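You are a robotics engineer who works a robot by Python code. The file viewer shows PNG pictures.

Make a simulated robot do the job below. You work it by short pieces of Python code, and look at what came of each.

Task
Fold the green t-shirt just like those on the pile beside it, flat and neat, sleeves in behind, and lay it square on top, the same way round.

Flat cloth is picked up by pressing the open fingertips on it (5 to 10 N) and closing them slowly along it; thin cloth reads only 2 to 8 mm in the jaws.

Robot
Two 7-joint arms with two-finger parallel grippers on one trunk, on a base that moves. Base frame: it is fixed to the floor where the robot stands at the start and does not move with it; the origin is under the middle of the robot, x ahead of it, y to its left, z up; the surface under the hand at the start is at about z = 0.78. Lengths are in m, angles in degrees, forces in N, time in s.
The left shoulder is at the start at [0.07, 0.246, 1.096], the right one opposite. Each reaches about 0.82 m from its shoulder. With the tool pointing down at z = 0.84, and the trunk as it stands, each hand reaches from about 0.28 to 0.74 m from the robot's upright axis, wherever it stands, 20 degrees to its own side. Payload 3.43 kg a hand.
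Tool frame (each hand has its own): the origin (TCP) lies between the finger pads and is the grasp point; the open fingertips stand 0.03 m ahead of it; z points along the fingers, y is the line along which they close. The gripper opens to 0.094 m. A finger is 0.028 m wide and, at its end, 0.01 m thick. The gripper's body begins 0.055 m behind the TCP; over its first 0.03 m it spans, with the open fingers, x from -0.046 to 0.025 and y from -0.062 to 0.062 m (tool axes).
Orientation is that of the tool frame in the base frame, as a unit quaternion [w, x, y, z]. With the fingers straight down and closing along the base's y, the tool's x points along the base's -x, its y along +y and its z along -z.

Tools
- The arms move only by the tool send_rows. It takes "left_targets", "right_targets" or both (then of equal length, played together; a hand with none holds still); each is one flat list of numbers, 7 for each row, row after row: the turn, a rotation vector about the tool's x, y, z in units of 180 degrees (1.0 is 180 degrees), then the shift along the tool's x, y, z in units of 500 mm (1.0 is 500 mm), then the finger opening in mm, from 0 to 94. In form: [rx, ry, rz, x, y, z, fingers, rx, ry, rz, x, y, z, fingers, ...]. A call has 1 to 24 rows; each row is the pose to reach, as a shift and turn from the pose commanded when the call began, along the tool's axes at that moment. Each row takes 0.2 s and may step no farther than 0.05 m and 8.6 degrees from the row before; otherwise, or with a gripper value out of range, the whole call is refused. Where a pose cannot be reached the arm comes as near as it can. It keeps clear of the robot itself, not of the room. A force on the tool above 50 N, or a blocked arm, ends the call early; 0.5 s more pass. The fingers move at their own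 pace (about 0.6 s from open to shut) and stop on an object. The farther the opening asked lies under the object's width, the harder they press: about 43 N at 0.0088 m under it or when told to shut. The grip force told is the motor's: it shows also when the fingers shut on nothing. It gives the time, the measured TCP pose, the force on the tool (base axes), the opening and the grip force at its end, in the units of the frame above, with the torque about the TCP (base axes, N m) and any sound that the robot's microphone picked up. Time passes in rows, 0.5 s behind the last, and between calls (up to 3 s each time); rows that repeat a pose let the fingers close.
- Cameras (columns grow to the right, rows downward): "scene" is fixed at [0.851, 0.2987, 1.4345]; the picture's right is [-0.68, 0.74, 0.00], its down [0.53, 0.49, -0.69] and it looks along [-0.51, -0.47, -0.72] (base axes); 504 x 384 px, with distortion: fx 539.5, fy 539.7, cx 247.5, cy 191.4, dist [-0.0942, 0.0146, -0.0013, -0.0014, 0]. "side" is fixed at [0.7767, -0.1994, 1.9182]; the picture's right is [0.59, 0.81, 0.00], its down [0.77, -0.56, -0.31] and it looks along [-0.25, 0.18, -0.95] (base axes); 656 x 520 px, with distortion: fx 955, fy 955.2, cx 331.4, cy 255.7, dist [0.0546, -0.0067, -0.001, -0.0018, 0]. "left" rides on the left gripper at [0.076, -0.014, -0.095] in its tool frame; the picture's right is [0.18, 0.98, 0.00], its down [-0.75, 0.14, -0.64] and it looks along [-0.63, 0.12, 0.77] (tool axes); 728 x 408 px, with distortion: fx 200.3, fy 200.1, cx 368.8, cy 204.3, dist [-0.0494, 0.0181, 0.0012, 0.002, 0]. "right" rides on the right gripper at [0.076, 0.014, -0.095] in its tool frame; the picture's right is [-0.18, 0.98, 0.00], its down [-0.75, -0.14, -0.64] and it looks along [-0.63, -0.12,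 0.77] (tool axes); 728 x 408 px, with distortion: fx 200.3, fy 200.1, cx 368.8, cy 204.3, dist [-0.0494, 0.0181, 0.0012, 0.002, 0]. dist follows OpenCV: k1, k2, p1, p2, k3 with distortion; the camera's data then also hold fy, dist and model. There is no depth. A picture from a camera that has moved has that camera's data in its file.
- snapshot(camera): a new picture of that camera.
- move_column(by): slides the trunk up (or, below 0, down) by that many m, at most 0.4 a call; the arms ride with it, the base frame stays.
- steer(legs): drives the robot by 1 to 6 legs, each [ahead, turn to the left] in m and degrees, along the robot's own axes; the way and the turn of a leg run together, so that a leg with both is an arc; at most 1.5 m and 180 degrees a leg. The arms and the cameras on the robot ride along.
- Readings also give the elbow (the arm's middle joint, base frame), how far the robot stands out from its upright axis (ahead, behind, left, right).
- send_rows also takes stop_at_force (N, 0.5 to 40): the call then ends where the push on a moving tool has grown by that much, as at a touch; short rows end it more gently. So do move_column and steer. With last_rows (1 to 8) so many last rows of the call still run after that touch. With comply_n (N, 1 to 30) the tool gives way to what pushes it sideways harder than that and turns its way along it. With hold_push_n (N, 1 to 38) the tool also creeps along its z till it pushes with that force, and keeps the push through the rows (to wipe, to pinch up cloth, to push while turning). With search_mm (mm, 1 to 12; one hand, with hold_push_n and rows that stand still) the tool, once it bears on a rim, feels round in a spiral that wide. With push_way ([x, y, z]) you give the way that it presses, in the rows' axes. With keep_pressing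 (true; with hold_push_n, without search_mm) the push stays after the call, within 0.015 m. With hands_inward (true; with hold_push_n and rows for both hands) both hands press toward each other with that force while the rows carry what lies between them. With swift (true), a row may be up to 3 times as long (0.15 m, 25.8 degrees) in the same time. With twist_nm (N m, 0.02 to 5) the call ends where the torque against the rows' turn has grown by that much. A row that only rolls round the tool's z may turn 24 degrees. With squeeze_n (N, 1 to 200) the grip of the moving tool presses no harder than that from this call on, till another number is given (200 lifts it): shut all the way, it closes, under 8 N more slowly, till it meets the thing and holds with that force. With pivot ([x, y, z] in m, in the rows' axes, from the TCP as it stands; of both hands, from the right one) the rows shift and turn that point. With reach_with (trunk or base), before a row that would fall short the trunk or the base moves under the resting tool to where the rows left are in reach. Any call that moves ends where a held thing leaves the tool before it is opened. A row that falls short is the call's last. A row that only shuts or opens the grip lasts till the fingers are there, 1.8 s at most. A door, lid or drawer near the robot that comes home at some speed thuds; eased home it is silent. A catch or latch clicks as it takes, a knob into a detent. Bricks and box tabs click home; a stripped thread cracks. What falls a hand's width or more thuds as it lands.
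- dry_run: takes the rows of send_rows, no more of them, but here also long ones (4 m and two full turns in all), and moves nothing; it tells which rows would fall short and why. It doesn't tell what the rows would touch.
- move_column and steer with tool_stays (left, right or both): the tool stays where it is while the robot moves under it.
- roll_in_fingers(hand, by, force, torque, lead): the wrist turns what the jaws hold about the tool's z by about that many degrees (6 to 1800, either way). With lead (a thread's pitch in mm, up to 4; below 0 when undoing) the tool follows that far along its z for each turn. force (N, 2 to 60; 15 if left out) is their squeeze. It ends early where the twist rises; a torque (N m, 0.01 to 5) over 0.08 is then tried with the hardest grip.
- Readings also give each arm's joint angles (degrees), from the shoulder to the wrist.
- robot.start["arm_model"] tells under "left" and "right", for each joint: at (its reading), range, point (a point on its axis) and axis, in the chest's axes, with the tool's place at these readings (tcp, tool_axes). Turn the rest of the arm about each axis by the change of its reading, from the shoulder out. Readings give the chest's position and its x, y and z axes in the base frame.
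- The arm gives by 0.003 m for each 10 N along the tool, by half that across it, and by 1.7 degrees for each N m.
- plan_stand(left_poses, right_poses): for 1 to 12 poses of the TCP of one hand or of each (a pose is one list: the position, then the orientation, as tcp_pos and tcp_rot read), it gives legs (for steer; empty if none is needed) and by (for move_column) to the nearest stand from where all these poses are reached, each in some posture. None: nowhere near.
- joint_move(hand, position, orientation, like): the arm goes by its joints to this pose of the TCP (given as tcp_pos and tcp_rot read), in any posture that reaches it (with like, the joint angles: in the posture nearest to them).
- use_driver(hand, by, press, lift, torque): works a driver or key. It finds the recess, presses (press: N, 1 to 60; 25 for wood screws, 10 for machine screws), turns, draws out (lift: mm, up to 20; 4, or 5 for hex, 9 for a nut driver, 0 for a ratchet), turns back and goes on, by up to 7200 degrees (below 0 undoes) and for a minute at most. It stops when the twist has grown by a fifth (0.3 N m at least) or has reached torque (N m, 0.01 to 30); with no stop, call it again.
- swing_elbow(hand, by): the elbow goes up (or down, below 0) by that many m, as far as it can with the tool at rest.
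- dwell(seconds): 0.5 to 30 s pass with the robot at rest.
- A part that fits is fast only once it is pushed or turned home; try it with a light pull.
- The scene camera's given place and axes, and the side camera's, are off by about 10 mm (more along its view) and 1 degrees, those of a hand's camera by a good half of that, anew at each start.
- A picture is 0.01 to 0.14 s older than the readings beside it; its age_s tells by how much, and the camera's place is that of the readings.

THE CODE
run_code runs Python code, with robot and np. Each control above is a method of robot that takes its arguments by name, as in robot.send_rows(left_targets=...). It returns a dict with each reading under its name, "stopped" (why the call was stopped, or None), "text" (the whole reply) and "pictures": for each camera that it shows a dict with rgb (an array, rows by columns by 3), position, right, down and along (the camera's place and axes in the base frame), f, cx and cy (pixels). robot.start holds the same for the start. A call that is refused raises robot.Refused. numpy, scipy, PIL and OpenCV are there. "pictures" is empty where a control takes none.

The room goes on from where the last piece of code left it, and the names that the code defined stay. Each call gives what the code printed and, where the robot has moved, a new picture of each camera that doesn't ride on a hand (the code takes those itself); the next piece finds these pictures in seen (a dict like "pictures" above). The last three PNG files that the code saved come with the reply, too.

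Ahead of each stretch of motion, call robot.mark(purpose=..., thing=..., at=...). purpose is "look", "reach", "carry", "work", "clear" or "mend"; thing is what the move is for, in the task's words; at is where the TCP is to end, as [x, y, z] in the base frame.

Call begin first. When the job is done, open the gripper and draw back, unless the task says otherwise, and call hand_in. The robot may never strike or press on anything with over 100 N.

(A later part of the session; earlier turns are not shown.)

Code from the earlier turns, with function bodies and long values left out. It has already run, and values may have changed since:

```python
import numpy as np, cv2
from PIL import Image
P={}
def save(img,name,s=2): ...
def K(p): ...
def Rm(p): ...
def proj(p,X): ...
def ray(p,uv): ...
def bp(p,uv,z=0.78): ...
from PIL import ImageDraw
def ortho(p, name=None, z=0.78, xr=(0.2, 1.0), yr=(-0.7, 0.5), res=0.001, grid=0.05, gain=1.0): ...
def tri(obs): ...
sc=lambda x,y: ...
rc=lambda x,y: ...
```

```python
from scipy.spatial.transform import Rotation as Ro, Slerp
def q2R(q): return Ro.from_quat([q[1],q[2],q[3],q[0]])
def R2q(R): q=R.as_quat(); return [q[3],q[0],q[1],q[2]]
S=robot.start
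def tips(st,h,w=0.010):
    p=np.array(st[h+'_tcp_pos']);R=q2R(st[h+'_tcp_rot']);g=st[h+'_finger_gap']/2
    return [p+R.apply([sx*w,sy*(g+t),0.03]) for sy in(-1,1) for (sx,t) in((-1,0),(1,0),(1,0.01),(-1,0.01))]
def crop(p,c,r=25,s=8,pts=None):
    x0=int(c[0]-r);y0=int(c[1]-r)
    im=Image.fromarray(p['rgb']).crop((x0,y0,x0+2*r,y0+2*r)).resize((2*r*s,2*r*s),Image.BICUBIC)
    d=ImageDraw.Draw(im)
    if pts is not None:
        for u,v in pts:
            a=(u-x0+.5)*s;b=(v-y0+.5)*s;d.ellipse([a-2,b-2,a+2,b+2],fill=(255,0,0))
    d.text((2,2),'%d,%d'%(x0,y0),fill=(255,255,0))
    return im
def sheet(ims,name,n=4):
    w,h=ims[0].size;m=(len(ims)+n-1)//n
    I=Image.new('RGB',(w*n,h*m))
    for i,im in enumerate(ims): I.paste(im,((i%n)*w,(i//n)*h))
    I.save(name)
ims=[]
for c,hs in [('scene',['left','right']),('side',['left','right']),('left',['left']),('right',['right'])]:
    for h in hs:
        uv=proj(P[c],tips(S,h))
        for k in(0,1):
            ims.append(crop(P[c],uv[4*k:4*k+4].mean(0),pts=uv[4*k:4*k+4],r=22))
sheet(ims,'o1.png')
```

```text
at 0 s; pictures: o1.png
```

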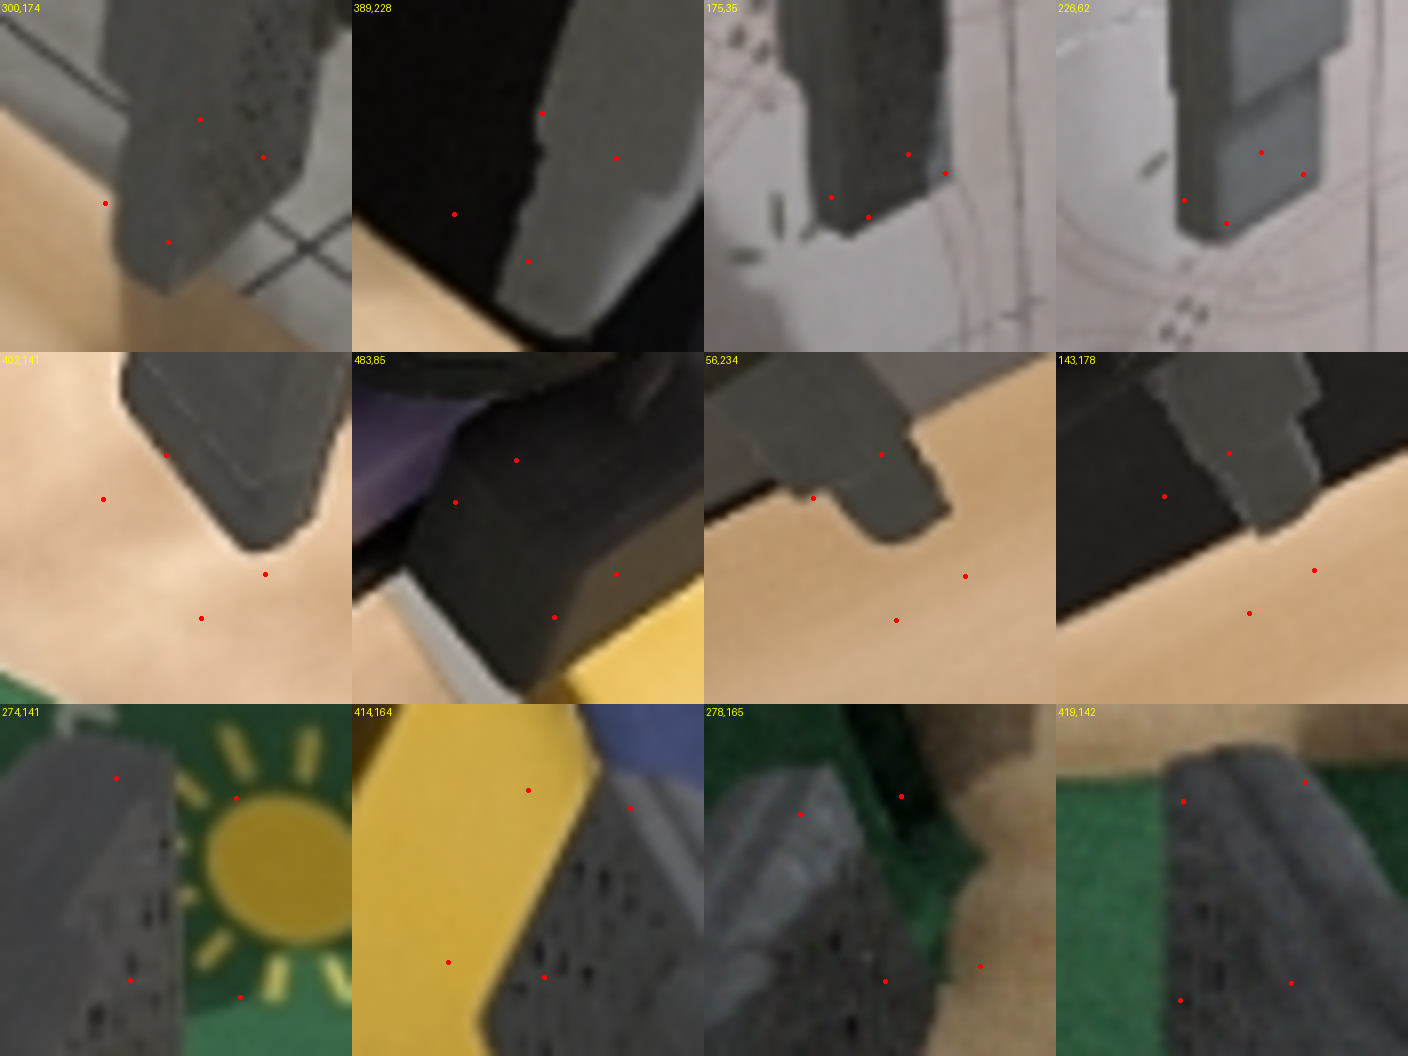

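```python
from scipy.optimize import least_squares
def green(im):
    im=im.astype(np.float32)+5; return (im[...,1]-im[...,0])/(im[...,1]+im[...,0])
O={c:ortho(P[c],xr=(0.2,1.0),yr=(-0.7,0.5)) for c in P}
G={c:np.clip((cv2.GaussianBlur(green(O[c]),(0,0),1.0)+0.08)/0.25,0,1) for c in P}
feat={'hemN':((0.452,-0.231),['scene','right']),'slvU':((0.442,0.022),['scene','right','left']),'pitN':((0.482,0.033),['scene','right','left']),'slvT':((0.398,0.122),['scene','right']),
'colN':((0.620,0.209),['right','left']),'colF':((0.729,0.195),['left']),'sun':((0.657,0.065),['left'])}
obs=[] # cam, name, uv
for n,((x,y),cs) in feat.items():
    obs.append(('side',n,proj(P['side'],[x,y,0.78])[0]))
    r0=int(round((1.0-x)*1000));c0=int(round((0.5-y)*1000));w=22 if n!='sun' else 26
    T=G['side'][r0-w:r0+w+1,c0-w:c0+w+1]
    for c in cs:
        W=G[c][r0-w-28:r0+w+29,c0-w-28:c0+w+29]
        m=cv2.matchTemplate(W,T,cv2.TM_SQDIFF);i,j=np.unravel_index(m.argmin(),m.shape)
        print(n,c,-(i-28),-(j-28),round(float(m.min()),1))
        obs.append((c,n,proj(P[c],[x-(i-28)/1000,y-(j-28)/1000,0.78])[0]))
for n,a,b in [('pfn',sc(665,155),rc(108,293)),('pff',sc(127,408),rc(530,848)),('psun',sc(580,410),rc(632,565)),('psn',sc(1080,445),rc(875,172)),('pcn',sc(1025,582),rc(1065,320))]:
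    obs+= [('scene',n,np.array(a)),('right',n,np.array(b))]
def org(c,h,k): 
    m=proj(P[c],tips(S,h))[4*k:4*k+4].mean(0); return np.array([int(m[0]-22),int(m[1]-22)])
fo=[]
for c,h,k,L in [('scene','left',0,[(-1,0,168,295),(-1,1,115,262),(1,0,303,178)]),('scene','left',1,[(-1,0,145,300),(-1,1,228,340)]),
 ('scene','right',0,[(-1,0,144,238),(-1,1,108,220),(1,0,248,180)]),('scene','right',1,[(-1,0,122,230),(-1,1,162,246),(1,1,264,185)]),
 ('side','left',0,[(-1,1,255,203),(-1,0,317,163),(1,1,120,43)]),('side','right',0,[(-1,1,176,196),(-1,0,248,158)]),('side','right',1,[(-1,0,206,186),(-1,1,266,145)]),
 ('left','left',0,[(1,0,172,46)]),('left','left',1,[(1,0,248,61),(-1,0,126,318)]),('right','right',0,[(1,0,131,61),(-1,0,239,281)]),('right','right',1,[(1,0,109,58)])]:
    for sx,t,a,b in L: fo.append((c,h,2*k-1,sx,t,org(c,h,k)+np.array([a,b])/8-.5))
cams=['scene','side','left','right']
def corr(p,d):
    q=dict(p);M=Rm(p);M2=Ro.from_rotvec(d[3:]).as_matrix()@M
    q['position']=p['position']+M.T@d[:3];q['right'],q['down'],q['along']=M2;return q
names=sorted(set(o[1] for o in obs))
X0={n:tri([(P[c],uv) for c,m,uv in obs if m==n])[0] for n in names}
def res(x):
    C={c:corr(P[c],x[6*i:6*i+6]) for i,c in enumerate(cams)};w,gi,th,zt=x[24:28];X={n:x[28+3*i:31+3*i] for i,n in enumerate(names)}
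    r=[]
    for c,n,uv in obs: r+=list((proj(C[c],X[n])[0]-uv)/0.6)
    for c,h,sy,sx,t,uv in fo:
        Q=np.array(S[h+'_tcp_pos'])+q2R(S[h+'_tcp_rot']).apply([sx*w,sy*(gi+t*th),0.03]); r+=list((proj(C[c],Q)[0]-uv)/1.0)
    for i,c in enumerate(cams):
        s=1 if i<2 else .55
        r+=list(x[6*i:6*i+3]/(np.array([.007,.007,.012])*s))+list(x[6*i+3:6*i+6]/(np.radians(.7)*s))
    r+=[(w-.012)/.002,(gi-.048)/.002,(th-.01)/.002,(zt-.781)/.005]
    for n in names:
        if n[0]!='p' or n=='pitN': r.append((X[n][2]-zt)/.0005)
    return np.array(r)
x0=np.r_[np.zeros(24),.012,.048,.01,.78,np.concatenate([X0[n] for n in names])]
sol=least_squares(res,x0,x_scale=0.01,loss='soft_l1');x=sol.x
D={c:x[6*i:6*i+6] for i,c in enumerate(cams)}
for c in cams: print(c,(D[c][:3]*1000).round(1),np.degrees(D[c][3:]).round(2))
print(x[24:28],np.sqrt((sol.fun**2).mean()),np.abs(sol.fun).max())
for i,n in enumerate(names): print(n,x[28+3*i:31+3*i].round(4))
```

```text
hemN scene 20 0 4.2
hemN right 13 -10 4.5
slvU scene 15 -1 2.9
slvU right 12 -11 4.1
slvU left 6 -15 2.5
pitN scene 17 1 2.7
pitN right 11 -11 5.4
pitN left 6 -15 2.8
slvT scene 15 -1 2.6
slvT right 13 -12 4.2
colN right 9 -13 11.5
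colN left 7 -11 4.4
colF left 8 -11 8.6
sun left 10 -14 64.5
scene [ 2.1 -0.9 20.5] [-0.47  0.26 -0.22]
side [-2.7 -0.5 17.6] [ 0.6  -0.05  0.45]
left [-0.1 -2.3 11.6] [-0.11 -0.1   0.02]
right [2.4 0.1 2.3] [-0.1  -0.33  0.1 ]
[0.01326807 0.04788116 0.00927014 0.78317162] 0.45855391481022234 1.760196711885188
colF [0.7323 0.1845 0.7831]
colN [0.6255 0.1972 0.7831]
hemN [ 0.4645 -0.2356  0.7832]
pcn [ 0.409  -0.3025  0.8093]
pff [ 0.5266 -0.5255  0.8174]
pfn [ 0.3594 -0.5106  0.8157]
pitN [0.4917 0.0238 0.783 ]
psn [ 0.3688 -0.3255  0.8165]
psun [ 0.4455 -0.4359  0.8154]
slvT [0.4095 0.11   0.7833]
slvU [0.4528 0.0126 0.7832]
sun [0.663  0.0563 0.7833]
at 0 s; pictures: none, as the robot has not moved
```

```python
TH=np.radians(-6.6)
U=np.array([np.cos(TH),np.sin(TH),0]);V=np.array([-np.sin(TH),np.cos(TH),0]);Z=np.array([0,0,1.])
def W(u,v,z): return U*u+V*v+Z*z
def T(p): p=np.asarray(p); return np.stack([p@U,p@V,p@Z],-1)
def snap(c):
    return corr(robot.snapshot(camera=c)['pictures'][c],D[c])
def ort(p,name=None,z=0.783,ur=(0.25,1.0),vr=(-0.65,0.4),res=0.001,grid=0.05,gain=1.0,pts=None):
    us=np.arange(ur[1],ur[0],-res);vs=np.arange(vr[1],vr[0],-res)
    Vv,Uu=np.meshgrid(vs,us)
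    uv=proj(p,Uu.reshape(-1,1)*U+Vv.reshape(-1,1)*V+Z*z).astype(np.float32)
    im=cv2.remap(p['rgb'],uv[:,0].reshape(Uu.shape),uv[:,1].reshape(Uu.shape),cv2.INTER_CUBIC)
    im=np.clip(im*float(gain),0,255).astype(np.uint8)
    if name:
        I=Image.fromarray(im);d=ImageDraw.Draw(I,'RGBA')
        for x in np.arange(np.ceil(ur[0]/grid)*grid,ur[1],grid):
            v=(ur[1]-x)/res; d.line([(0,v),(I.width,v)],fill=(255,255,255,45)); d.text((2,v),'%.2f'%x,fill=(255,255,0,255))
        for y in np.arange(np.ceil(vr[0]/grid)*grid,vr[1],grid):
            u=(vr[1]-y)/res; d.line([(u,0),(u,I.height)],fill=(255,255,255,45)); d.text((u+2,2),'%.2f'%y,fill=(255,255,0,255))
        for a in (pts or []):
            u=(vr[1]-a[1])/res;v=(ur[1]-a[0])/res;d.ellipse([u-3,v-3,u+3,v+3],fill=(255,0,0,255))
        I.save(name)
    return im
C0={c:corr(P[c],D[c]) for c in P}
ort(C0['side'],'o1.png');ort(C0['scene'],'o2.png',z=0.816,ur=(0.3,0.65),vr=(-0.55,-0.15),res=0.0004,gain=1.4);ort(C0['right'],'o3.png',z=0.816,ur=(0.3,0.65),vr=(-0.55,-0.15),res=0.0004,gain=1.6)
for i,n in enumerate(names): print(n,T(x[28+3*i:31+3*i]).round(4))
print(T(bp(C0['left'],[(165,187),(309,242)],0.783)))
```

```text
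colF [0.7063 0.2675 0.7831]
colN [0.5987 0.2678 0.7831]
hemN [ 0.4885 -0.1806  0.7832]
pcn [ 0.4411 -0.2535  0.8093]
pff [ 0.5835 -0.4615  0.8174]
pfn [ 0.4157 -0.4659  0.8157]
pitN [0.4858 0.0801 0.783 ]
psn [ 0.4038 -0.2809  0.8165]
psun [ 0.4926 -0.3818  0.8154]
slvT [0.3941 0.1564 0.7833]
slvU [0.4484 0.0646 0.7832]
sun [0.6521 0.1322 0.7833]
[[ 0.81544283 -0.18347086  0.783     ]
 [ 0.91092598  0.16062245  0.783     ]]
at 0 s; pictures: o1.png, o2.png, o3.png
```

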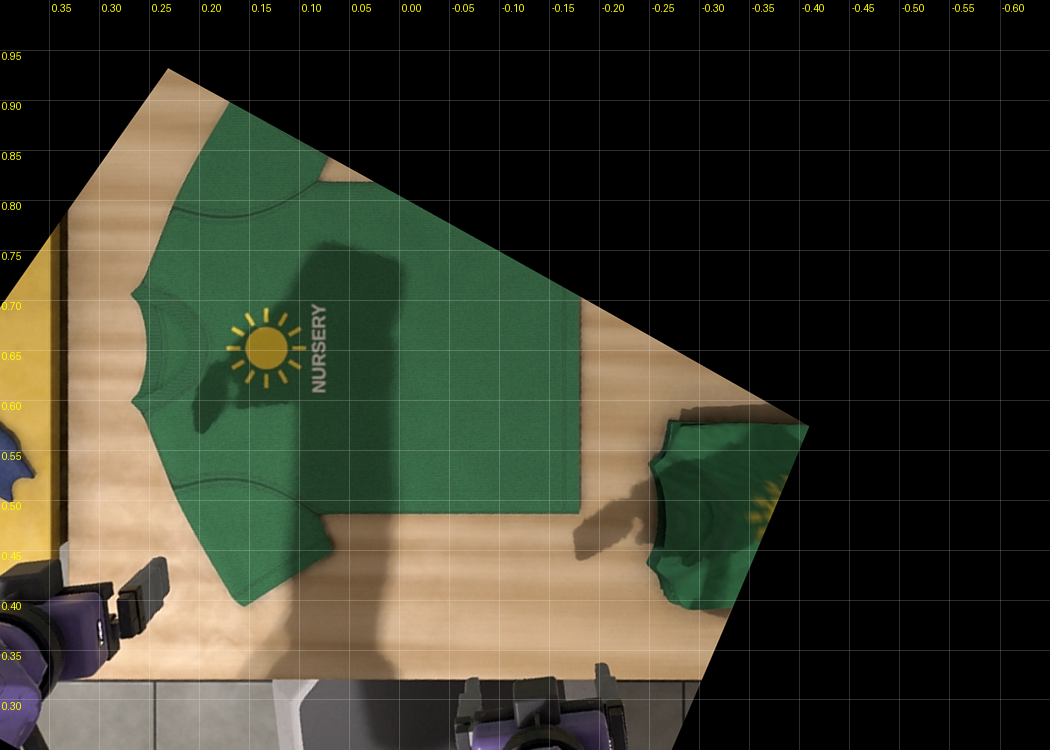

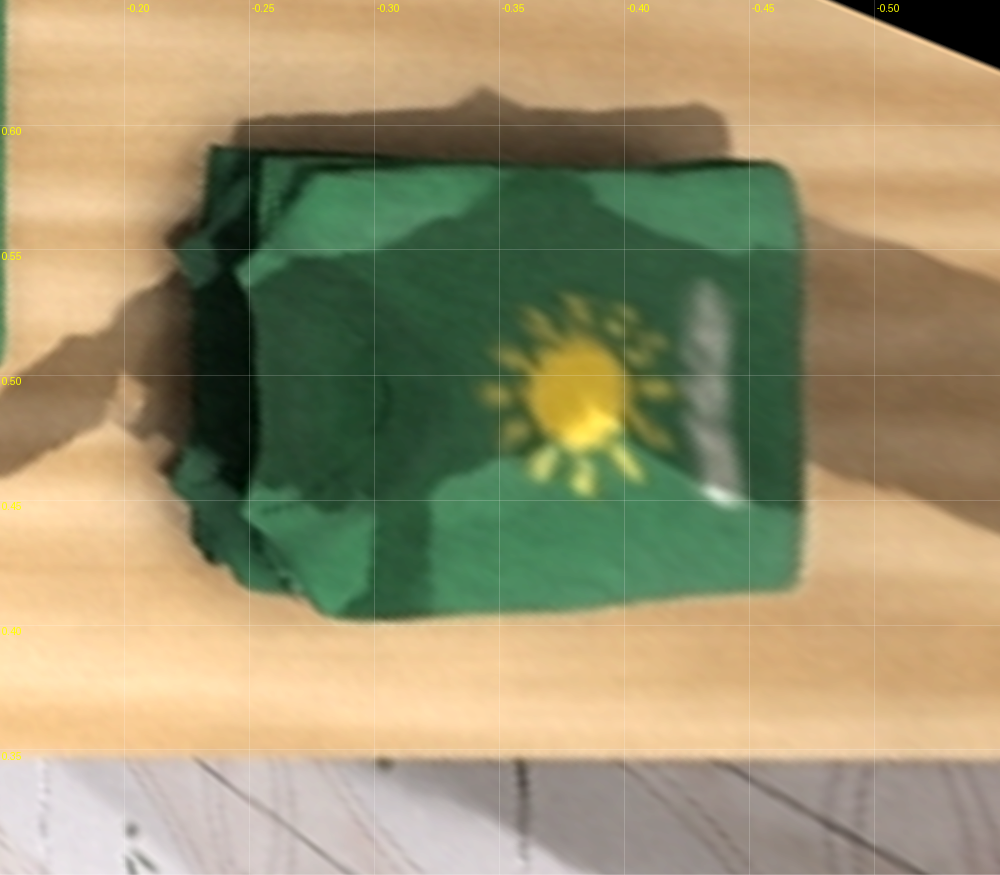

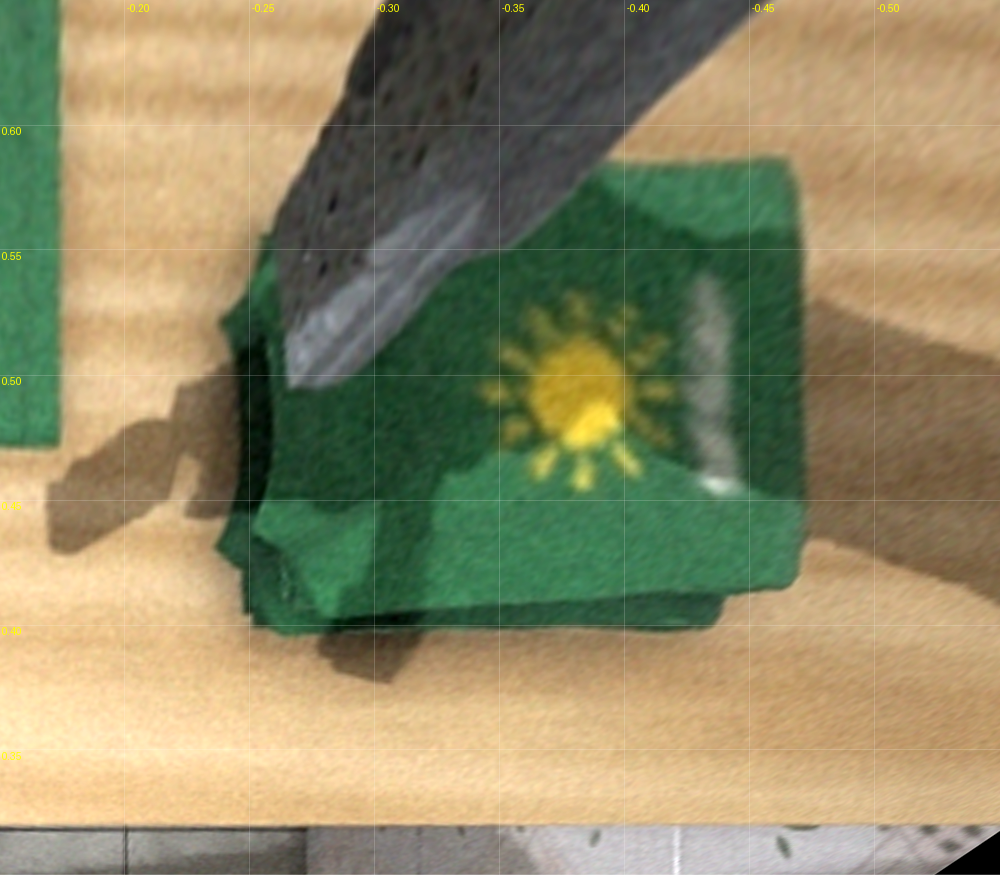

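```python
p=C0['scene']
pts=proj(p,[W(0.32,0.332,z) for z in (0.78,0.75,0.6,0.4,0.2,0.0)]+[W(0.42,0.332,z) for z in (0.78,0.7)])
print(pts)
crop(p,(464,344),r=40,s=10,pts=pts).save('o1.png')
def RT(yaw,tilt=None):
    # tool down; yaw = direction of tool x (camera side) in the table frame, deg; tilt = world rotvec (table frame, deg)
    a=np.radians(yaw)+TH
    xx=np.array([np.cos(a),np.sin(a),0]);zz=-Z;R=Ro.from_matrix(np.c_[xx,np.cross(zz,xx),zz])
    if tilt is not None: R=Ro.from_rotvec(np.radians(W(*tilt)))*R
    return R
def pose(u,v,z,R): return list(W(u,v,z))+R2q(R)
for u in (0.66,0.745,0.80,1.1):
    r=robot.plan_stand(left_poses=[pose(u,0.228,0.81,RT(90))],right_poses=[pose(u,-0.165,0.81,RT(90))]);print(u,r['text'])
```

```text
[[494.61769131 335.21713997]
 [487.44692988 346.12636823]
 [456.86330121 392.0021838 ]
 [426.24495793 436.90628824]
 [403.36863367 469.81405517]
 [385.68049668 494.89472187]
 [451.72762199 382.87874555]
 [435.46025904 408.25824929]]
0.66 legs: [[0.15, 0.0]]
by: 0.0
0.745 legs: [[0.0, -18.4], [0.2372, 0.0], [0.0, 18.4]]
by: 0.0
0.8 legs: [[0.0, -14.0], [0.3092, 0.0], [0.0, 14.0]]
by: 0.0
1.1 legs: None
by: None
at 0 s; pictures: scene, side, o1.png
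```

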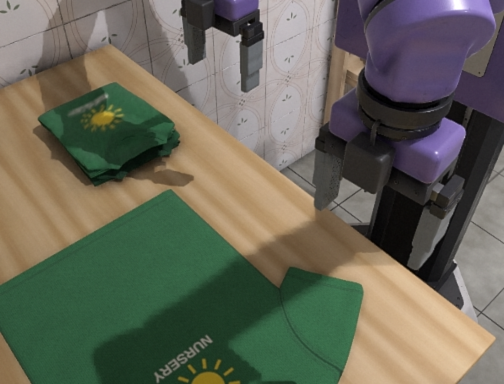

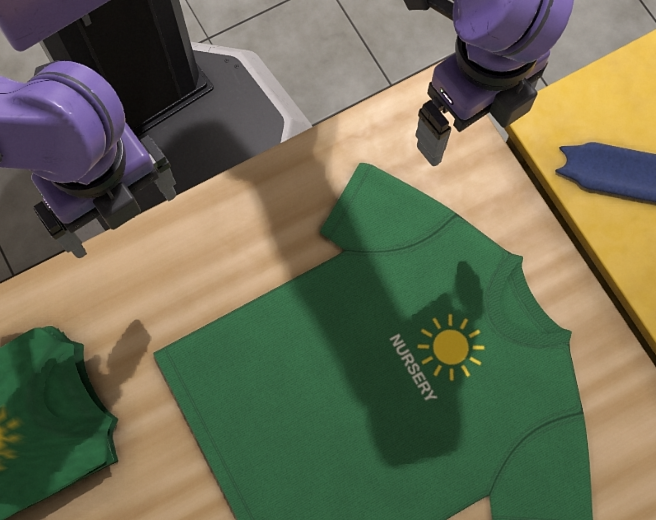

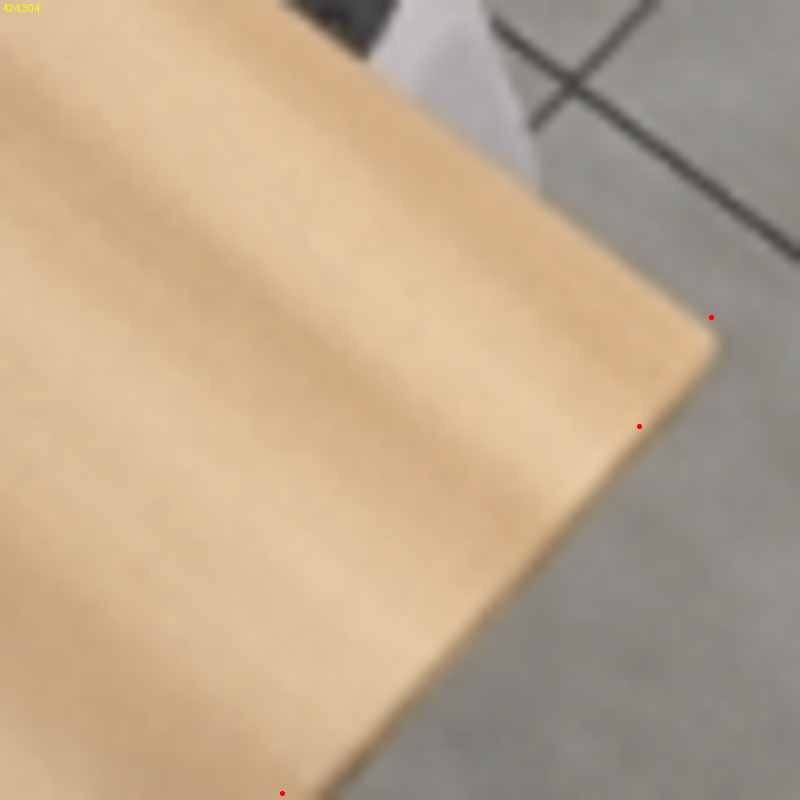

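```python
AM=S['arm_model']
def fk(h,q,full=False):
    m=AM[h];R=np.eye(3);t=np.zeros(3);pts=[];axs=[]
    for i in range(7):
        a=np.array(m['axis'][i]);p=np.array(m['point'][i])
        pts.append(R@p+t);axs.append(R@a)
        Ri=Ro.from_rotvec(a/np.linalg.norm(a)*np.radians(q[i]-m['at'][i])).as_matrix()
        t=t+R@(p-Ri@p);R=R@Ri
    pos=R@np.array(m['tcp'])+t;Rt=R@np.array(m['tool_axes']).T
    return (pos,Rt,np.array(pts),np.array(axs)) if full else (pos,Rt)
for h in AM:
    pts=np.array(AM[h]['point']);print(h,np.linalg.norm(pts[3]-pts[1]),np.linalg.norm(pts[5]-pts[3]),np.linalg.norm(pts[5]-AM[h]['tcp']))
ST=dict(S)
CMD={h:(np.array(S[h+'_tcp_pos']),q2R(S[h+'_tcp_rot']),94.) for h in('left','right')}
def rel(h,p,R,g,base=None):
    p0,R0,_=base or CMD[h]
    return list((R0.inv()*R).as_rotvec()/np.pi)+list(R0.inv().apply(np.array(p)-p0)/0.5)+[float(g)]
def dry(**k):
    a={h+'_targets':sum([rel(h,*w) for w in k[h]],[]) for h in k}
    return robot.dry_run(**a)['text']
for u in (0.562,0.62,0.66,0.68):
    print(u,dry(left=[(W(u,0.228,0.81),RT(90),45)],right=[(W(u,-0.165,0.81),RT(90),45)]))
print(dry(left=[(W(0.562,0.228,0.81),RT(90),45),(W(0.3,0.228,1.17),RT(90),45)],right=[(W(0.562,-0.165,0.81),RT(90),45),(W(0.3,-0.165,1.17),RT(90),45)]))
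print(dry(right=[(W(0.45,-0.165,0.95),RT(-135),45),(W(0.562,-0.165,0.81),RT(-90),45)]))
```

```text
left 0.29099740548671565 0.33572420228514954 0.1900001315789018
right 0.29106662467551997 0.33578819216881345 0.19
0.562 every row is in reach
0.62 every row is in reach
0.66 every row is in reach
0.68 left hand would fall short: row 1 (row 1: the arm is stretched; short by 0.027 m and 8.0 degrees; no clear posture reaches the last pose from here; it does with the base 0.1 m ahead and 0.0 to the left; it does with the tool turned by [-3.0, -30.0, 0.0] degrees about the base axes; with reach_with the robot looks for a place from which the rows are in reach)
every row is in reach
right hand would fall short: row 1, 2 (row 1: joint 7 at its end (1 is at the shoulder); short by 0.037 m and 17.0 degrees; another posture of the arm reaches the last pose; with reach_with the robot looks for a place from which the rows are in reach)
at 0 s; pictures: scene, side
```

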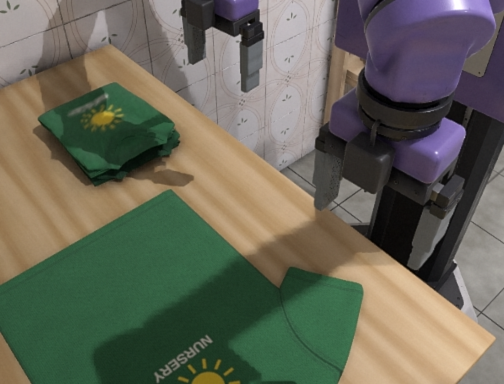

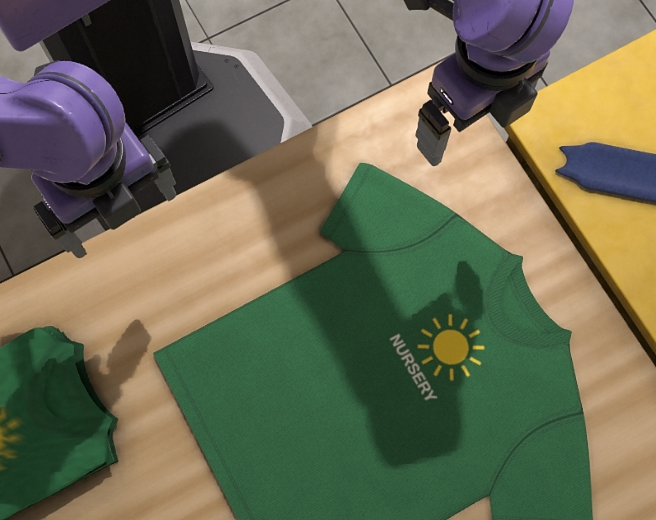

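```python
# chest lower edge
for px in [(337,46),(503,120)]:
    d=ray(C0['scene'],[px])[0];o=C0['scene']['position']
    print([np.round(o+d*(xx-o[0])/d[0],3).tolist() for xx in (0.08,0.11,0.14)])
def tipw(u,v,z,R,g=0): # fingertip-centre waypoint -> TCP waypoint
    return (W(u,v,z)-R.apply([0,0,0.03]),R,g)
def emu(w,b):
    Rb=Ro.from_euler('z',b[2],degrees=True).inv()
    return (Rb.apply(w[0]-np.array([b[0],b[1],b[3]])),Rb*w[1],w[2])
def drye(b,**k): return dry(**{h:[emu(w,b) for w in k[h]] for h in k})
b=(0.135,-0.03,-3,0.08)
def s1(v): return [tipw(0.742,v,0.783,RT(90)),tipw(0.82,v,1.15,RT(90,(0,-35,0))),tipw(0.62,v,0.95,RT(90,(0,-35,0))),tipw(0.45,v,0.79,RT(90,(0,-35,0))),tipw(0.45,v,0.86,RT(90,(0,-20,0))),tipw(0.775,v,0.783,RT(90))]
print(T(RT(90,(0,-35,0)).apply([0,0,1])))
print(drye(b,left=s1(0.228),right=s1(-0.165)))
for hd,tr in [(33,0.0),(33,0.08),(40,0.0)]:
  for sp in (0,12):
    b=(0.135,-0.03,hd,tr)
    def s3(u,yaw,s): return [tipw(u,-0.165,0.90,RT(yaw,(0,s,0))),tipw(u,-0.165,0.785,RT(yaw,(0,s,0))),tipw(u,0.04,0.98,RT(yaw,(0,s,0))),tipw(u,0.24,0.80,Ro.from_rotvec(np.radians(-40)*U)*RT(yaw,(0,s,0)))]
    L=s3(0.46,180,-sp);R=s3(0.605,0,sp)
    pre=[tipw(0.55,-0.3,0.95,RT(90))];preL=[tipw(0.5,0.1,0.95,RT(160))]
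    print(hd,tr,sp,T(L[-1][1].apply([0,0,1])).round(2),drye(b,left=preL+L,right=pre+R))
```

```text
[[0.08, -0.186, 0.902], [0.11, -0.167, 0.922], [0.14, -0.148, 0.943]]
[[0.08, 0.138, 0.902], [0.11, 0.144, 0.922], [0.14, 0.15, 0.943]]
[ 5.73576436e-01  2.43304674e-17 -8.19152044e-01]
left hand would fall short: row 4, 5 (row 4: joint 4 at its end (1 is at the shoulder); short by 0.123 m and 0.0 degrees; another posture of the arm reaches the last pose; with reach_with the robot looks for a place from which the rows are in reach)
right hand would fall short: row 4, 5 (row 4: joint 4 at its end (1 is at the shoulder); short by 0.153 m and 0.0 degrees; another posture of the arm reaches the last pose; with reach_with the robot looks for a place from which the rows are in reach)
33 0.0 0 [-0.   -0.64 -0.77] left hand would fall short: row 2, 3, 4 (row 2: the arm would meet the robot's body; short by 0.15 m and 11.0 degrees; another posture of the arm reaches the last pose; with reach_with the robot looks for a place from which the rows are in reach)
right hand would fall short: row 1, 2, 3, 4, 5 (row 1: joint 4 at its end (1 is at the shoulder); short by 0.257 m and 84.0 degrees; another posture of the arm reaches the last pose; with reach_with the robot looks for a place from which the rows are in reach)
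33 0.0 12 [ 0.21 -0.63 -0.75] left hand would fall short: row 2, 3, 4 (row 2: the arm would meet the robot's body; short by 0.136 m and 12.0 degrees; another posture of the arm reaches the last pose; with reach_with the robot looks for a place from which the rows are in reach)
right hand would fall short: row 1, 2, 3, 4, 5 (row 1: joint 4 at its end (1 is at the shoulder); short by 0.257 m and 84.0 degrees; the last pose is in reach with the trunk moved by -0.05 m; with reach_with the robot looks for a place from which the rows are in reach)
33 0.08 0 [-0.   -0.64 -0.77] left hand would fall short: row 2, 3, 4 (row 2: the arm would meet the other arm; short by 0.194 m and 14.0 degrees; another posture of the arm reaches the last pose; with reach_with the robot looks for a place from which the rows are in reach)
right hand would fall short: row 1, 2, 3, 4, 5 (row 1: joint 4 at its end (1 is at the shoulder); short by 0.285 m and 89.0 degrees; the last pose is in reach with the trunk moved by -0.05 m; with reach_with the robot looks for a place from which the rows are in reach)
33 0.08 12 [ 0.21 -0.63 -0.75] left hand would fall short: row 2, 3, 4 (row 2: the arm would meet the other arm; short by 0.187 m and 16.0 degrees; another posture of the arm reaches the last pose; with reach_with the robot looks for a place from which the rows are in reach)
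right hand would fall short: row 1, 2, 3, 4, 5 (row 1: joint 4 at its end (1 is at the shoulder); short by 0.285 m and 89.0 degrees; the last pose is in reach with the trunk moved by -0.1 m; with reach_with the robot looks for a place from which the rows are in reach)
40 0.0 0 [-0.   -0.64 -0.77] left hand would fall short: row 2, 3, 4 (row 2: the arm would meet the robot's body; short by 0.23 m and 17.0 degrees; another posture of the arm reaches the last pose; with reach_with the robot looks for a place from which the rows are in reach)
right hand would fall short: row 1, 2, 3, 4, 5 (row 1: joint 4 at its end (1 is at the shoulder); short by 0.321 m and 98.0 degrees; another posture of the arm reaches the last pose; with reach_with the robot looks for a place from which the rows are in reach)
40 0.0 12 [ 0.21 -0.63 -0.75] left hand would fall short: row 2, 3, 4 (row 2: the arm would meet the other arm; short by 0.229 m and 20.0 degrees; another posture of the arm reaches the last pose; with reach_with the robot looks for a place from which the rows are in reach)
right hand would fall short: row 1, 2, 3, 4, 5 (row 1: joint 4 at its end (1 is at the shoulder); short by 0.321 m and 98.0 degrees; another posture of the arm reaches the last pose; with reach_with the robot looks for a place from which the rows are in reach)
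at 0 s; pictures: scene, side
```

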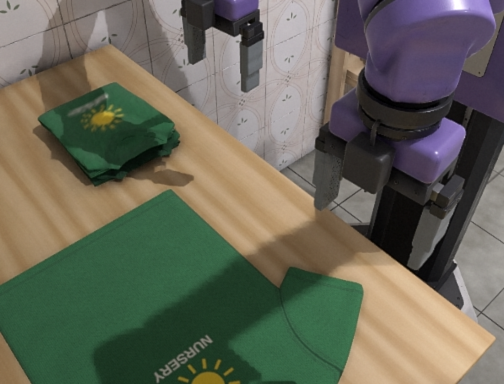

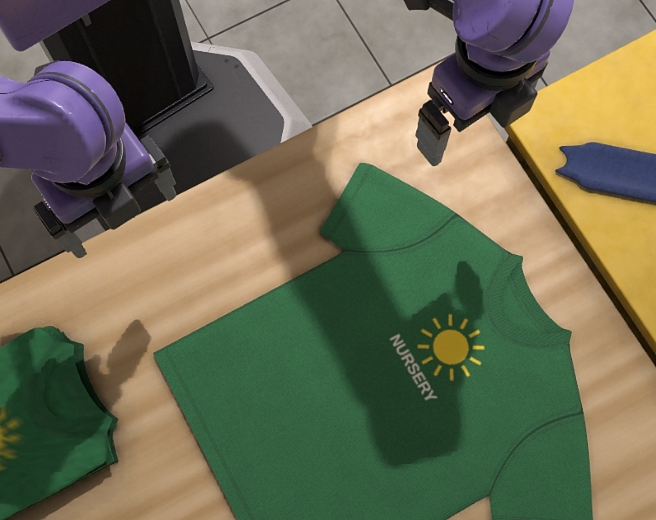

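```python
for j in (2,10,20,30,60,100,120,130,135,140,144):
    q=list(AM['left']['at']);q[3]=j;_,_,pts,_=fk('left',q,True);print(j,np.linalg.norm(pts[5]-pts[1]).round(3))
b=(0.135,-0.03,-3,0.08)
for ue,tl in [(0.50,35),(0.48,20),(0.46,0),(0.46,15),(0.52,35)]:
    def s1(v): return [tipw(0.742,v,0.783,RT(90)),tipw(0.82,v,1.15,RT(90,(0,-tl,0))),tipw(0.62,v,0.95,RT(90,(0,-tl,0))),tipw(ue,v,0.79,RT(90,(0,-tl,0)))]
    print(ue,tl,drye(b,left=s1(0.228),right=s1(-0.165)))
r=robot.dry_run(left_targets=rel('left',*tipw(0.56,0.2,0.8,RT(90))));print({k:v for k,v in r.items() if k!='pictures'})
```

```text
2 0.625
10 0.627
20 0.625
30 0.618
60 0.57
100 0.448
120 0.365
130 0.32
135 0.297
140 0.272
144 0.253
0.5 35 every row is in reach
0.48 20 every row is in reach
0.46 0 left hand would fall short: row 2 (row 2: the arm is stretched; short by 0.066 m and 0.0 degrees; another posture of the arm reaches the last pose; with reach_with the robot looks for a place from which the rows are in reach)
right hand would fall short: row 2 (row 2: the arm is stretched; short by 0.013 m and 0.0 degrees; another posture of the arm reaches the last pose; with reach_with the robot looks for a place from which the rows are in reach)
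0.46 15 every row is in reach
0.52 35 every row is in reach
{'stopped': None, 'text': 'every row is in reach', 'every row is in reach': ''}
at 0 s; pictures: scene, side
```

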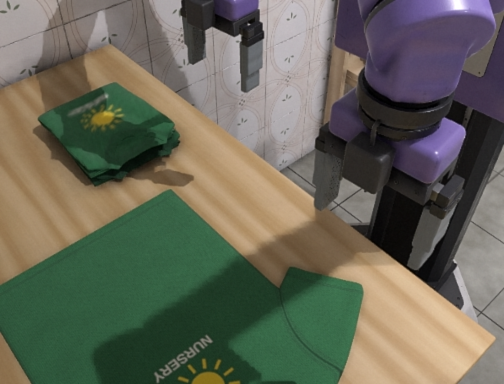

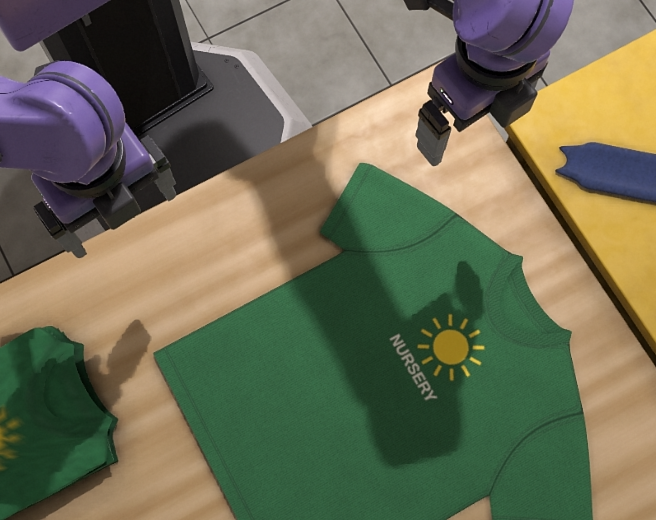

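```python
import re,itertools,time
def short(t):
    return ' | '.join(m[0][0].upper()+':'+m[1]+':'+m[2] for m in re.findall(r'(left|right) hand would fall short: row ([\d, ]+) \(row \d+: ([^;]*;[^;]*)',t)) or t
def Rv(a): return Ro.from_rotvec(np.radians(a)*U)
def seq3(var,uc,h0,h1,tr,spn=10,spf=5,endt=20,bx=(0.135,-0.03)):
    out={}
    for h in('left','right'):
        near=(h=='left')==(var=='A')
        u=uc-0.072 if near else uc+0.072
        R=RT(180,(0,-spn,0)) if near else RT(0,(0,spf,0))
        b0=(*bx,h0-6.6,tr);b1=(*bx,h1-6.6,tr);bm=(*bx,(h0+h1)/2-6.6,tr)
        s=1 if h=='left' else -1
        pre=(np.array([0.45,0.22*s,0.95]),RT(170 if near else 90),0)
        out[h]=[pre,emu(tipw(u,-0.165,0.86,R),b0),emu(tipw(u,-0.165,0.785,R),b0),emu(tipw(u,0.04,0.95,R),b0),emu(tipw(u,0.04,0.95,R),bm),emu(tipw(u,0.04,0.95,R),b1),emu(tipw(u,0.245,0.80,Rv(-endt)*R),b1)]
    return short(dry(**out))
t0=time.time()
for var,hs in [('A',[(0,0),(10,10),(15,15),(20,20),(0,30),(10,35)]),('B',[(0,0),(-10,-10),(-30,0),(-30,10),(-20,15)])]:
    for h0,h1 in hs:
        for uc in (0.53,0.57):
            print(var,h0,h1,uc,seq3(var,uc,h0,h1,0.0))
print(time.time()-t0)
```

```text
A 0 0 0.53 L:7:joint 4 at its end (1 is at the shoulder); short by 0.206 m and 15.0 degrees | R:2, 3, 4, 5, 6, 7:joint 7 at its end (1 is at the shoulder); short by 0.053 m and 158.0 degrees
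A 0 0 0.57 R:2, 3, 4, 5, 6, 7:joint 7 at its end (1 is at the shoulder); short by 0.062 m and 160.0 degrees
A 10 10 0.53 R:2, 3, 4, 5, 6, 7:joint 7 at its end (1 is at the shoulder); short by 0.036 m and 150.0 degrees
A 10 10 0.57 R:2, 3, 4, 5, 6, 7:joint 7 at its end (1 is at the shoulder); short by 0.038 m and 153.0 degrees
A 15 15 0.53 L:3:the arm would meet the robot's body; short by 0.027 m and 0.0 degrees | R:2, 3, 4, 5, 6, 7:joint 7 at its end (1 is at the shoulder); short by 0.048 m and 146.0 degrees
A 15 15 0.57 L:3:the arm would meet the robot's body; short by 0.068 m and 0.0 degrees | R:2, 3, 4, 5, 6, 7:joint 7 at its end (1 is at the shoulder); short by 0.047 m and 149.0 degrees
A 20 20 0.53 L:2, 3:joint 2 at its end (1 is at the shoulder); short by 0.024 m and 0.0 degrees | R:2, 3, 4, 5, 6, 7:joint 7 at its end (1 is at the shoulder); short by 0.066 m and 143.0 degrees
A 20 20 0.57 L:2, 3:joint 2 at its end (1 is at the shoulder); short by 0.028 m and 0.0 degrees | R:2, 3, 4, 5, 6, 7:joint 7 at its end (1 is at the shoulder); short by 0.065 m and 146.0 degrees
A 0 30 0.53 R:2, 3, 4, 5, 6, 7:joint 7 at its end (1 is at the shoulder); short by 0.053 m and 158.0 degrees
A 0 30 0.57 R:2, 3, 4, 5, 6, 7:joint 7 at its end (1 is at the shoulder); short by 0.062 m and 160.0 degrees
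A 10 35 0.53 R:2, 3, 4, 5, 6, 7:joint 7 at its end (1 is at the shoulder); short by 0.036 m and 150.0 degrees
A 10 35 0.57 R:2, 3, 4, 5, 6, 7:joint 7 at its end (1 is at the shoulder); short by 0.038 m and 153.0 degrees
B 0 0 0.53 L:2, 3, 4, 5, 6, 7:the arm would meet the robot's body; short by 0.101 m and 74.0 degrees | R:2, 3, 7:joint 4 at its end (1 is at the shoulder); short by 0.025 m and 3.0 degrees
B 0 0 0.57 L:2, 3, 4, 5, 6, 7:the arm would meet the robot's body; short by 0.1 m and 73.0 degrees | R:4, 5, 6, 7:the arm would meet the other arm; short by 0.023 m and 0.0 degrees
B -10 -10 0.53 R:7:joint 2 at its end (1 is at the shoulder); short by 0.154 m and 12.0 degrees
B -10 -10 0.57 R:7:joint 2 at its end (1 is at the shoulder); short by 0.148 m and 11.0 degrees
B -30 0 0.53 L:6, 7:the arm would meet the robot's body; short by 0.015 m and 44.0 degrees | R:4, 7:the arm would meet the robot's body; short by 0.008 m and 0.0 degrees
B -30 0 0.57 L:6, 7:the arm would meet the robot's body; short by 0.018 m and 46.0 degrees | R:7:joint 2 at its end (1 is at the shoulder); short by 0.096 m and 8.0 degrees
B -30 10 0.53 L:6, 7:the arm would meet the robot's body; short by 0.025 m and 53.0 degrees | R:4, 7:the arm would meet the robot's body; short by 0.008 m and 0.0 degrees
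B -30 10 0.57 L:6, 7:the arm would meet the robot's body; short by 0.028 m and 54.0 degrees | R:7:joint 2 at its end (1 is at the shoulder); short by 0.044 m and 3.0 degrees
B -20 15 0.53 L:6, 7:the arm would meet the robot's body; short by 0.024 m and 58.0 degrees | R:7:joint 2 at its end (1 is at the shoulder); short by 0.022 m and 2.0 degrees
B -20 15 0.57 L:6, 7:the arm would meet the robot's body; short by 0.027 m and 60.0 degrees | R:7:joint 2 at its end (1 is at the shoulder); short by 0.019 m and 1.0 degrees
25.877801656723022
at 0 s; pictures: scene, side
```

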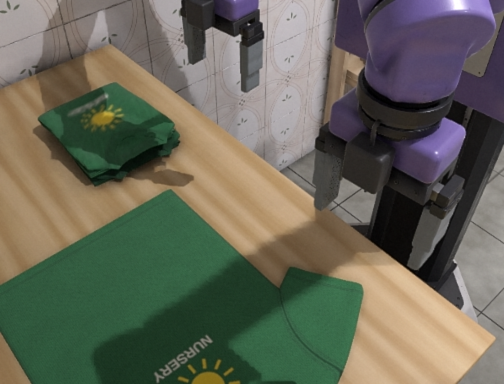

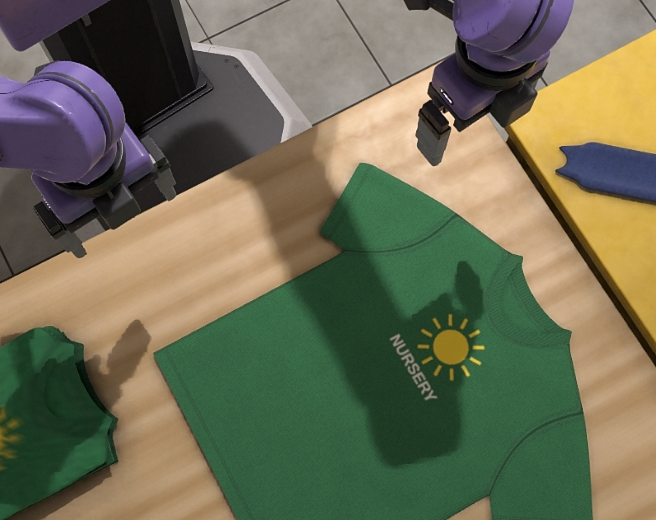

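```python
def rows(h,ws,base=None):
    out=[];prev=np.zeros(3)
    for w in ws:
        r=rel(h,*w,base=base);v=np.array(r[:3]);n=np.linalg.norm(v)
        if n>1e-6:
            c=[v,v*(n-2)/n];v=min(c,key=lambda a:np.linalg.norm(a-prev))
        prev=v;out+=[float(a) for a in list(v)+r[3:]]
    return out
def dry(**k): return robot.dry_run(**{h+'_targets':rows(h,k[h]) for h in k})['text']
for var,hs in [('A',[(0,0),(10,10),(15,15),(0,30),(10,35)]),('B',[(-30,0),(-20,15)])]:
    for h0,h1 in hs:
        for uc in (0.53,0.57):
            print(var,h0,h1,uc,seq3(var,uc,h0,h1,0.0))
```

```text
A 0 0 0.53 L:7:joint 4 at its end (1 is at the shoulder); short by 0.206 m and 15.0 degrees | R:7:joint 2 at its end (1 is at the shoulder); short by 0.141 m and 17.0 degrees
A 0 0 0.57 R:7:joint 2 at its end (1 is at the shoulder); short by 0.163 m and 18.0 degrees
A 10 10 0.53 R:7:joint 2 at its end (1 is at the shoulder); short by 0.076 m and 8.0 degrees
A 10 10 0.57 R:7:joint 2 at its end (1 is at the shoulder); short by 0.098 m and 12.0 degrees
A 15 15 0.53 L:3:the arm would meet the robot's body; short by 0.027 m and 0.0 degrees | R:7:the arm would meet the robot's body; short by 0.064 m and 8.0 degrees
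A 15 15 0.57 L:3:the arm would meet the robot's body; short by 0.068 m and 0.0 degrees | R:7:the arm would meet the robot's body; short by 0.08 m and 9.0 degrees
A 0 30 0.53 every row is in reach
A 0 30 0.57 every row is in reach
A 10 35 0.53 every row is in reach
A 10 35 0.57 every row is in reach
B -30 0 0.53 R:4, 7:the arm would meet the robot's body; short by 0.008 m and 0.0 degrees
B -30 0 0.57 R:7:joint 2 at its end (1 is at the shoulder); short by 0.096 m and 8.0 degrees
B -20 15 0.53 R:7:joint 2 at its end (1 is at the shoulder); short by 0.022 m and 2.0 degrees
B -20 15 0.57 R:7:joint 2 at its end (1 is at the shoulder); short by 0.019 m and 1.0 degrees
at 0 s; pictures: scene, side
```

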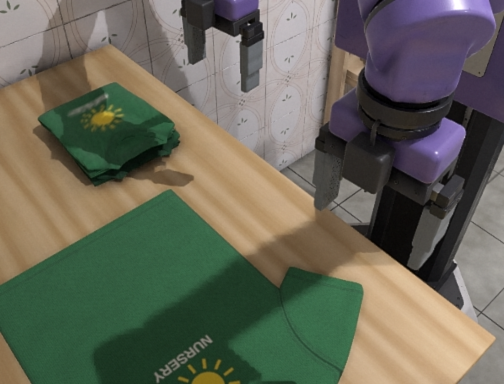

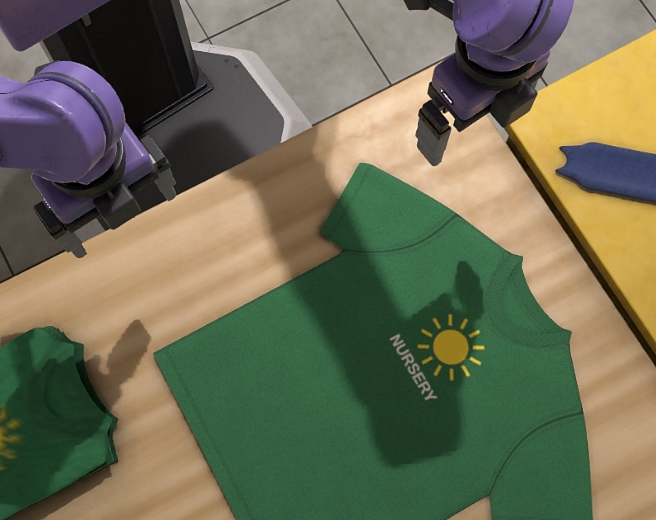

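```python
for tr in (0.05,0.08):
    print(tr,seq3('A',0.555,5,35,tr,bx=(0.142,-0.03)))
    b=(0.142,-0.03,-4,tr)
    def s1(v,u2,v2): return [tipw(0.742,v,0.783,RT(90)),tipw(0.83,v,1.15,RT(90,(0,-30,0))),tipw(0.62,v,0.95,RT(90,(0,-25,0))),tipw(0.465,v,0.79,RT(90,(0,-15,0))),tipw(0.465,v,0.87,RT(90,(0,-10,0))),tipw(u2,v2,0.783,RT(90))]
    print(short(drye(b,left=s1(0.228,0.80,0.14),right=s1(-0.165,0.72,-0.165))))
def upd(r):
    for k,v in r.items():
        if k not in('pictures',): ST[k]=v
    for h in('left','right'):
        CMD[h]=(np.array(ST[h+'_tcp_pos']),q2R(ST[h+'_tcp_rot']),CMD[h][2])
def tip(h): return T(CMD[h][0]+CMD[h][1].apply([0,0,0.03]))
def rep(r=None):
    print('t',ST['time_s'],'stopped',ST.get('stopped'),'base',ST['robot x, y, heading'],'chest z',ST['chest position'][2])
    for h in('left','right'):
        print(h,'tip',tip(h).round(4),'dir',T(CMD[h][1].apply([0,0,1])).round(2),'F',np.round(T(ST[h+'_ft_force']),1),'gap',ST[h+'_finger_gap'],'gf',ST[h+'_grip_force'],ST[h+'_joint angles'])
def go(left=None,right=None,**kw):
    k={h:w for h,w in(('left',left),('right',right)) if w is not None}
    n=len(next(iter(k.values())));nc=(n+23)//24;sz=(n+nc-1)//nc
    for i in range(0,n,sz):
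        r=robot.send_rows(**{h+'_targets':rows(h,k[h][i:i+sz]) for h in k},**kw)
        for h in k: CMD[h]=(*CMD[h][:2],k[h][i:i+sz][-1][2])
        upd(r)
        if r['stopped']: print('STOP',r['stopped']);break
    return r
from scipy.interpolate import PchipInterpolator
from scipy.spatial.transform import RotationSpline
def path(keys,step=0.035,ang=7.0,ease=True,n=None):
    # keys: {hand:[(tip_uvz,R,g),...]} same count per hand; starts from the present pose; smooth through keys
    hs=list(keys);K_={h:[(tip(h),CMD[h][1],CMD[h][2])]+[(np.array(a,float),R,g) for a,R,g in keys[h]] for h in hs}
    m=len(K_[hs[0]]);d=[max(max(np.linalg.norm(K_[h][i+1][0]-K_[h][i][0])/step,np.degrees((K_[h][i][1].inv()*K_[h][i+1][1]).magnitude())/ang,0.3) for h in hs) for i in range(m-1)]
    t=np.r_[0,np.cumsum(d)];N=n or int(np.ceil(t[-1]))+(2 if ease else 0)
    F={h:(PchipInterpolator(t,np.array([k[0] for k in K_[h]])),Slerp(t,Ro.concatenate([k[1] for k in K_[h]])),[k[2] for k in K_[h]]) for h in hs}
    while True:
        w=np.ones(N)
        if ease and N>4: w[0]=w[-1]=0.35;w[1]=w[-2]=0.75
        s=np.minimum(np.cumsum(w)/w.sum()*t[-1],t[-1])
        out={h:[tipw(*F[h][0](a),F[h][1](a),float(np.interp(a,t,F[h][2]))) for a in s] for h in hs}
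        ok=True
        for h in hs:
            L=[CMD[h]]+out[h]
            for a,b_ in zip(L,L[1:]):
                if np.linalg.norm(a[0]-b_[0])>0.047 or np.degrees((a[1].inv()*b_[1]).magnitude())>8.1: ok=False
        if ok: return out
        N+=1
def dryp(p):
    n=len(next(iter(p.values())));idx=sorted(set(np.linspace(0,n-1,min(n,24)).round().astype(int)))
    return dry(**{h:[p[h][i] for i in idx] for h in p})
```

```text
0.05 every row is in reach
L:4, 5:joint 4 at its end (1 is at the shoulder); short by 0.012 m and 0.0 degrees | R:4, 5:joint 4 at its end (1 is at the shoulder); short by 0.033 m and 1.0 degrees
0.08 every row is in reach
L:5:joint 4 at its end (1 is at the shoulder); short by 0.041 m and 2.0 degrees | R:5:joint 4 at its end (1 is at the shoulder); short by 0.048 m and 3.0 degrees
at 0 s; pictures: scene, side
```

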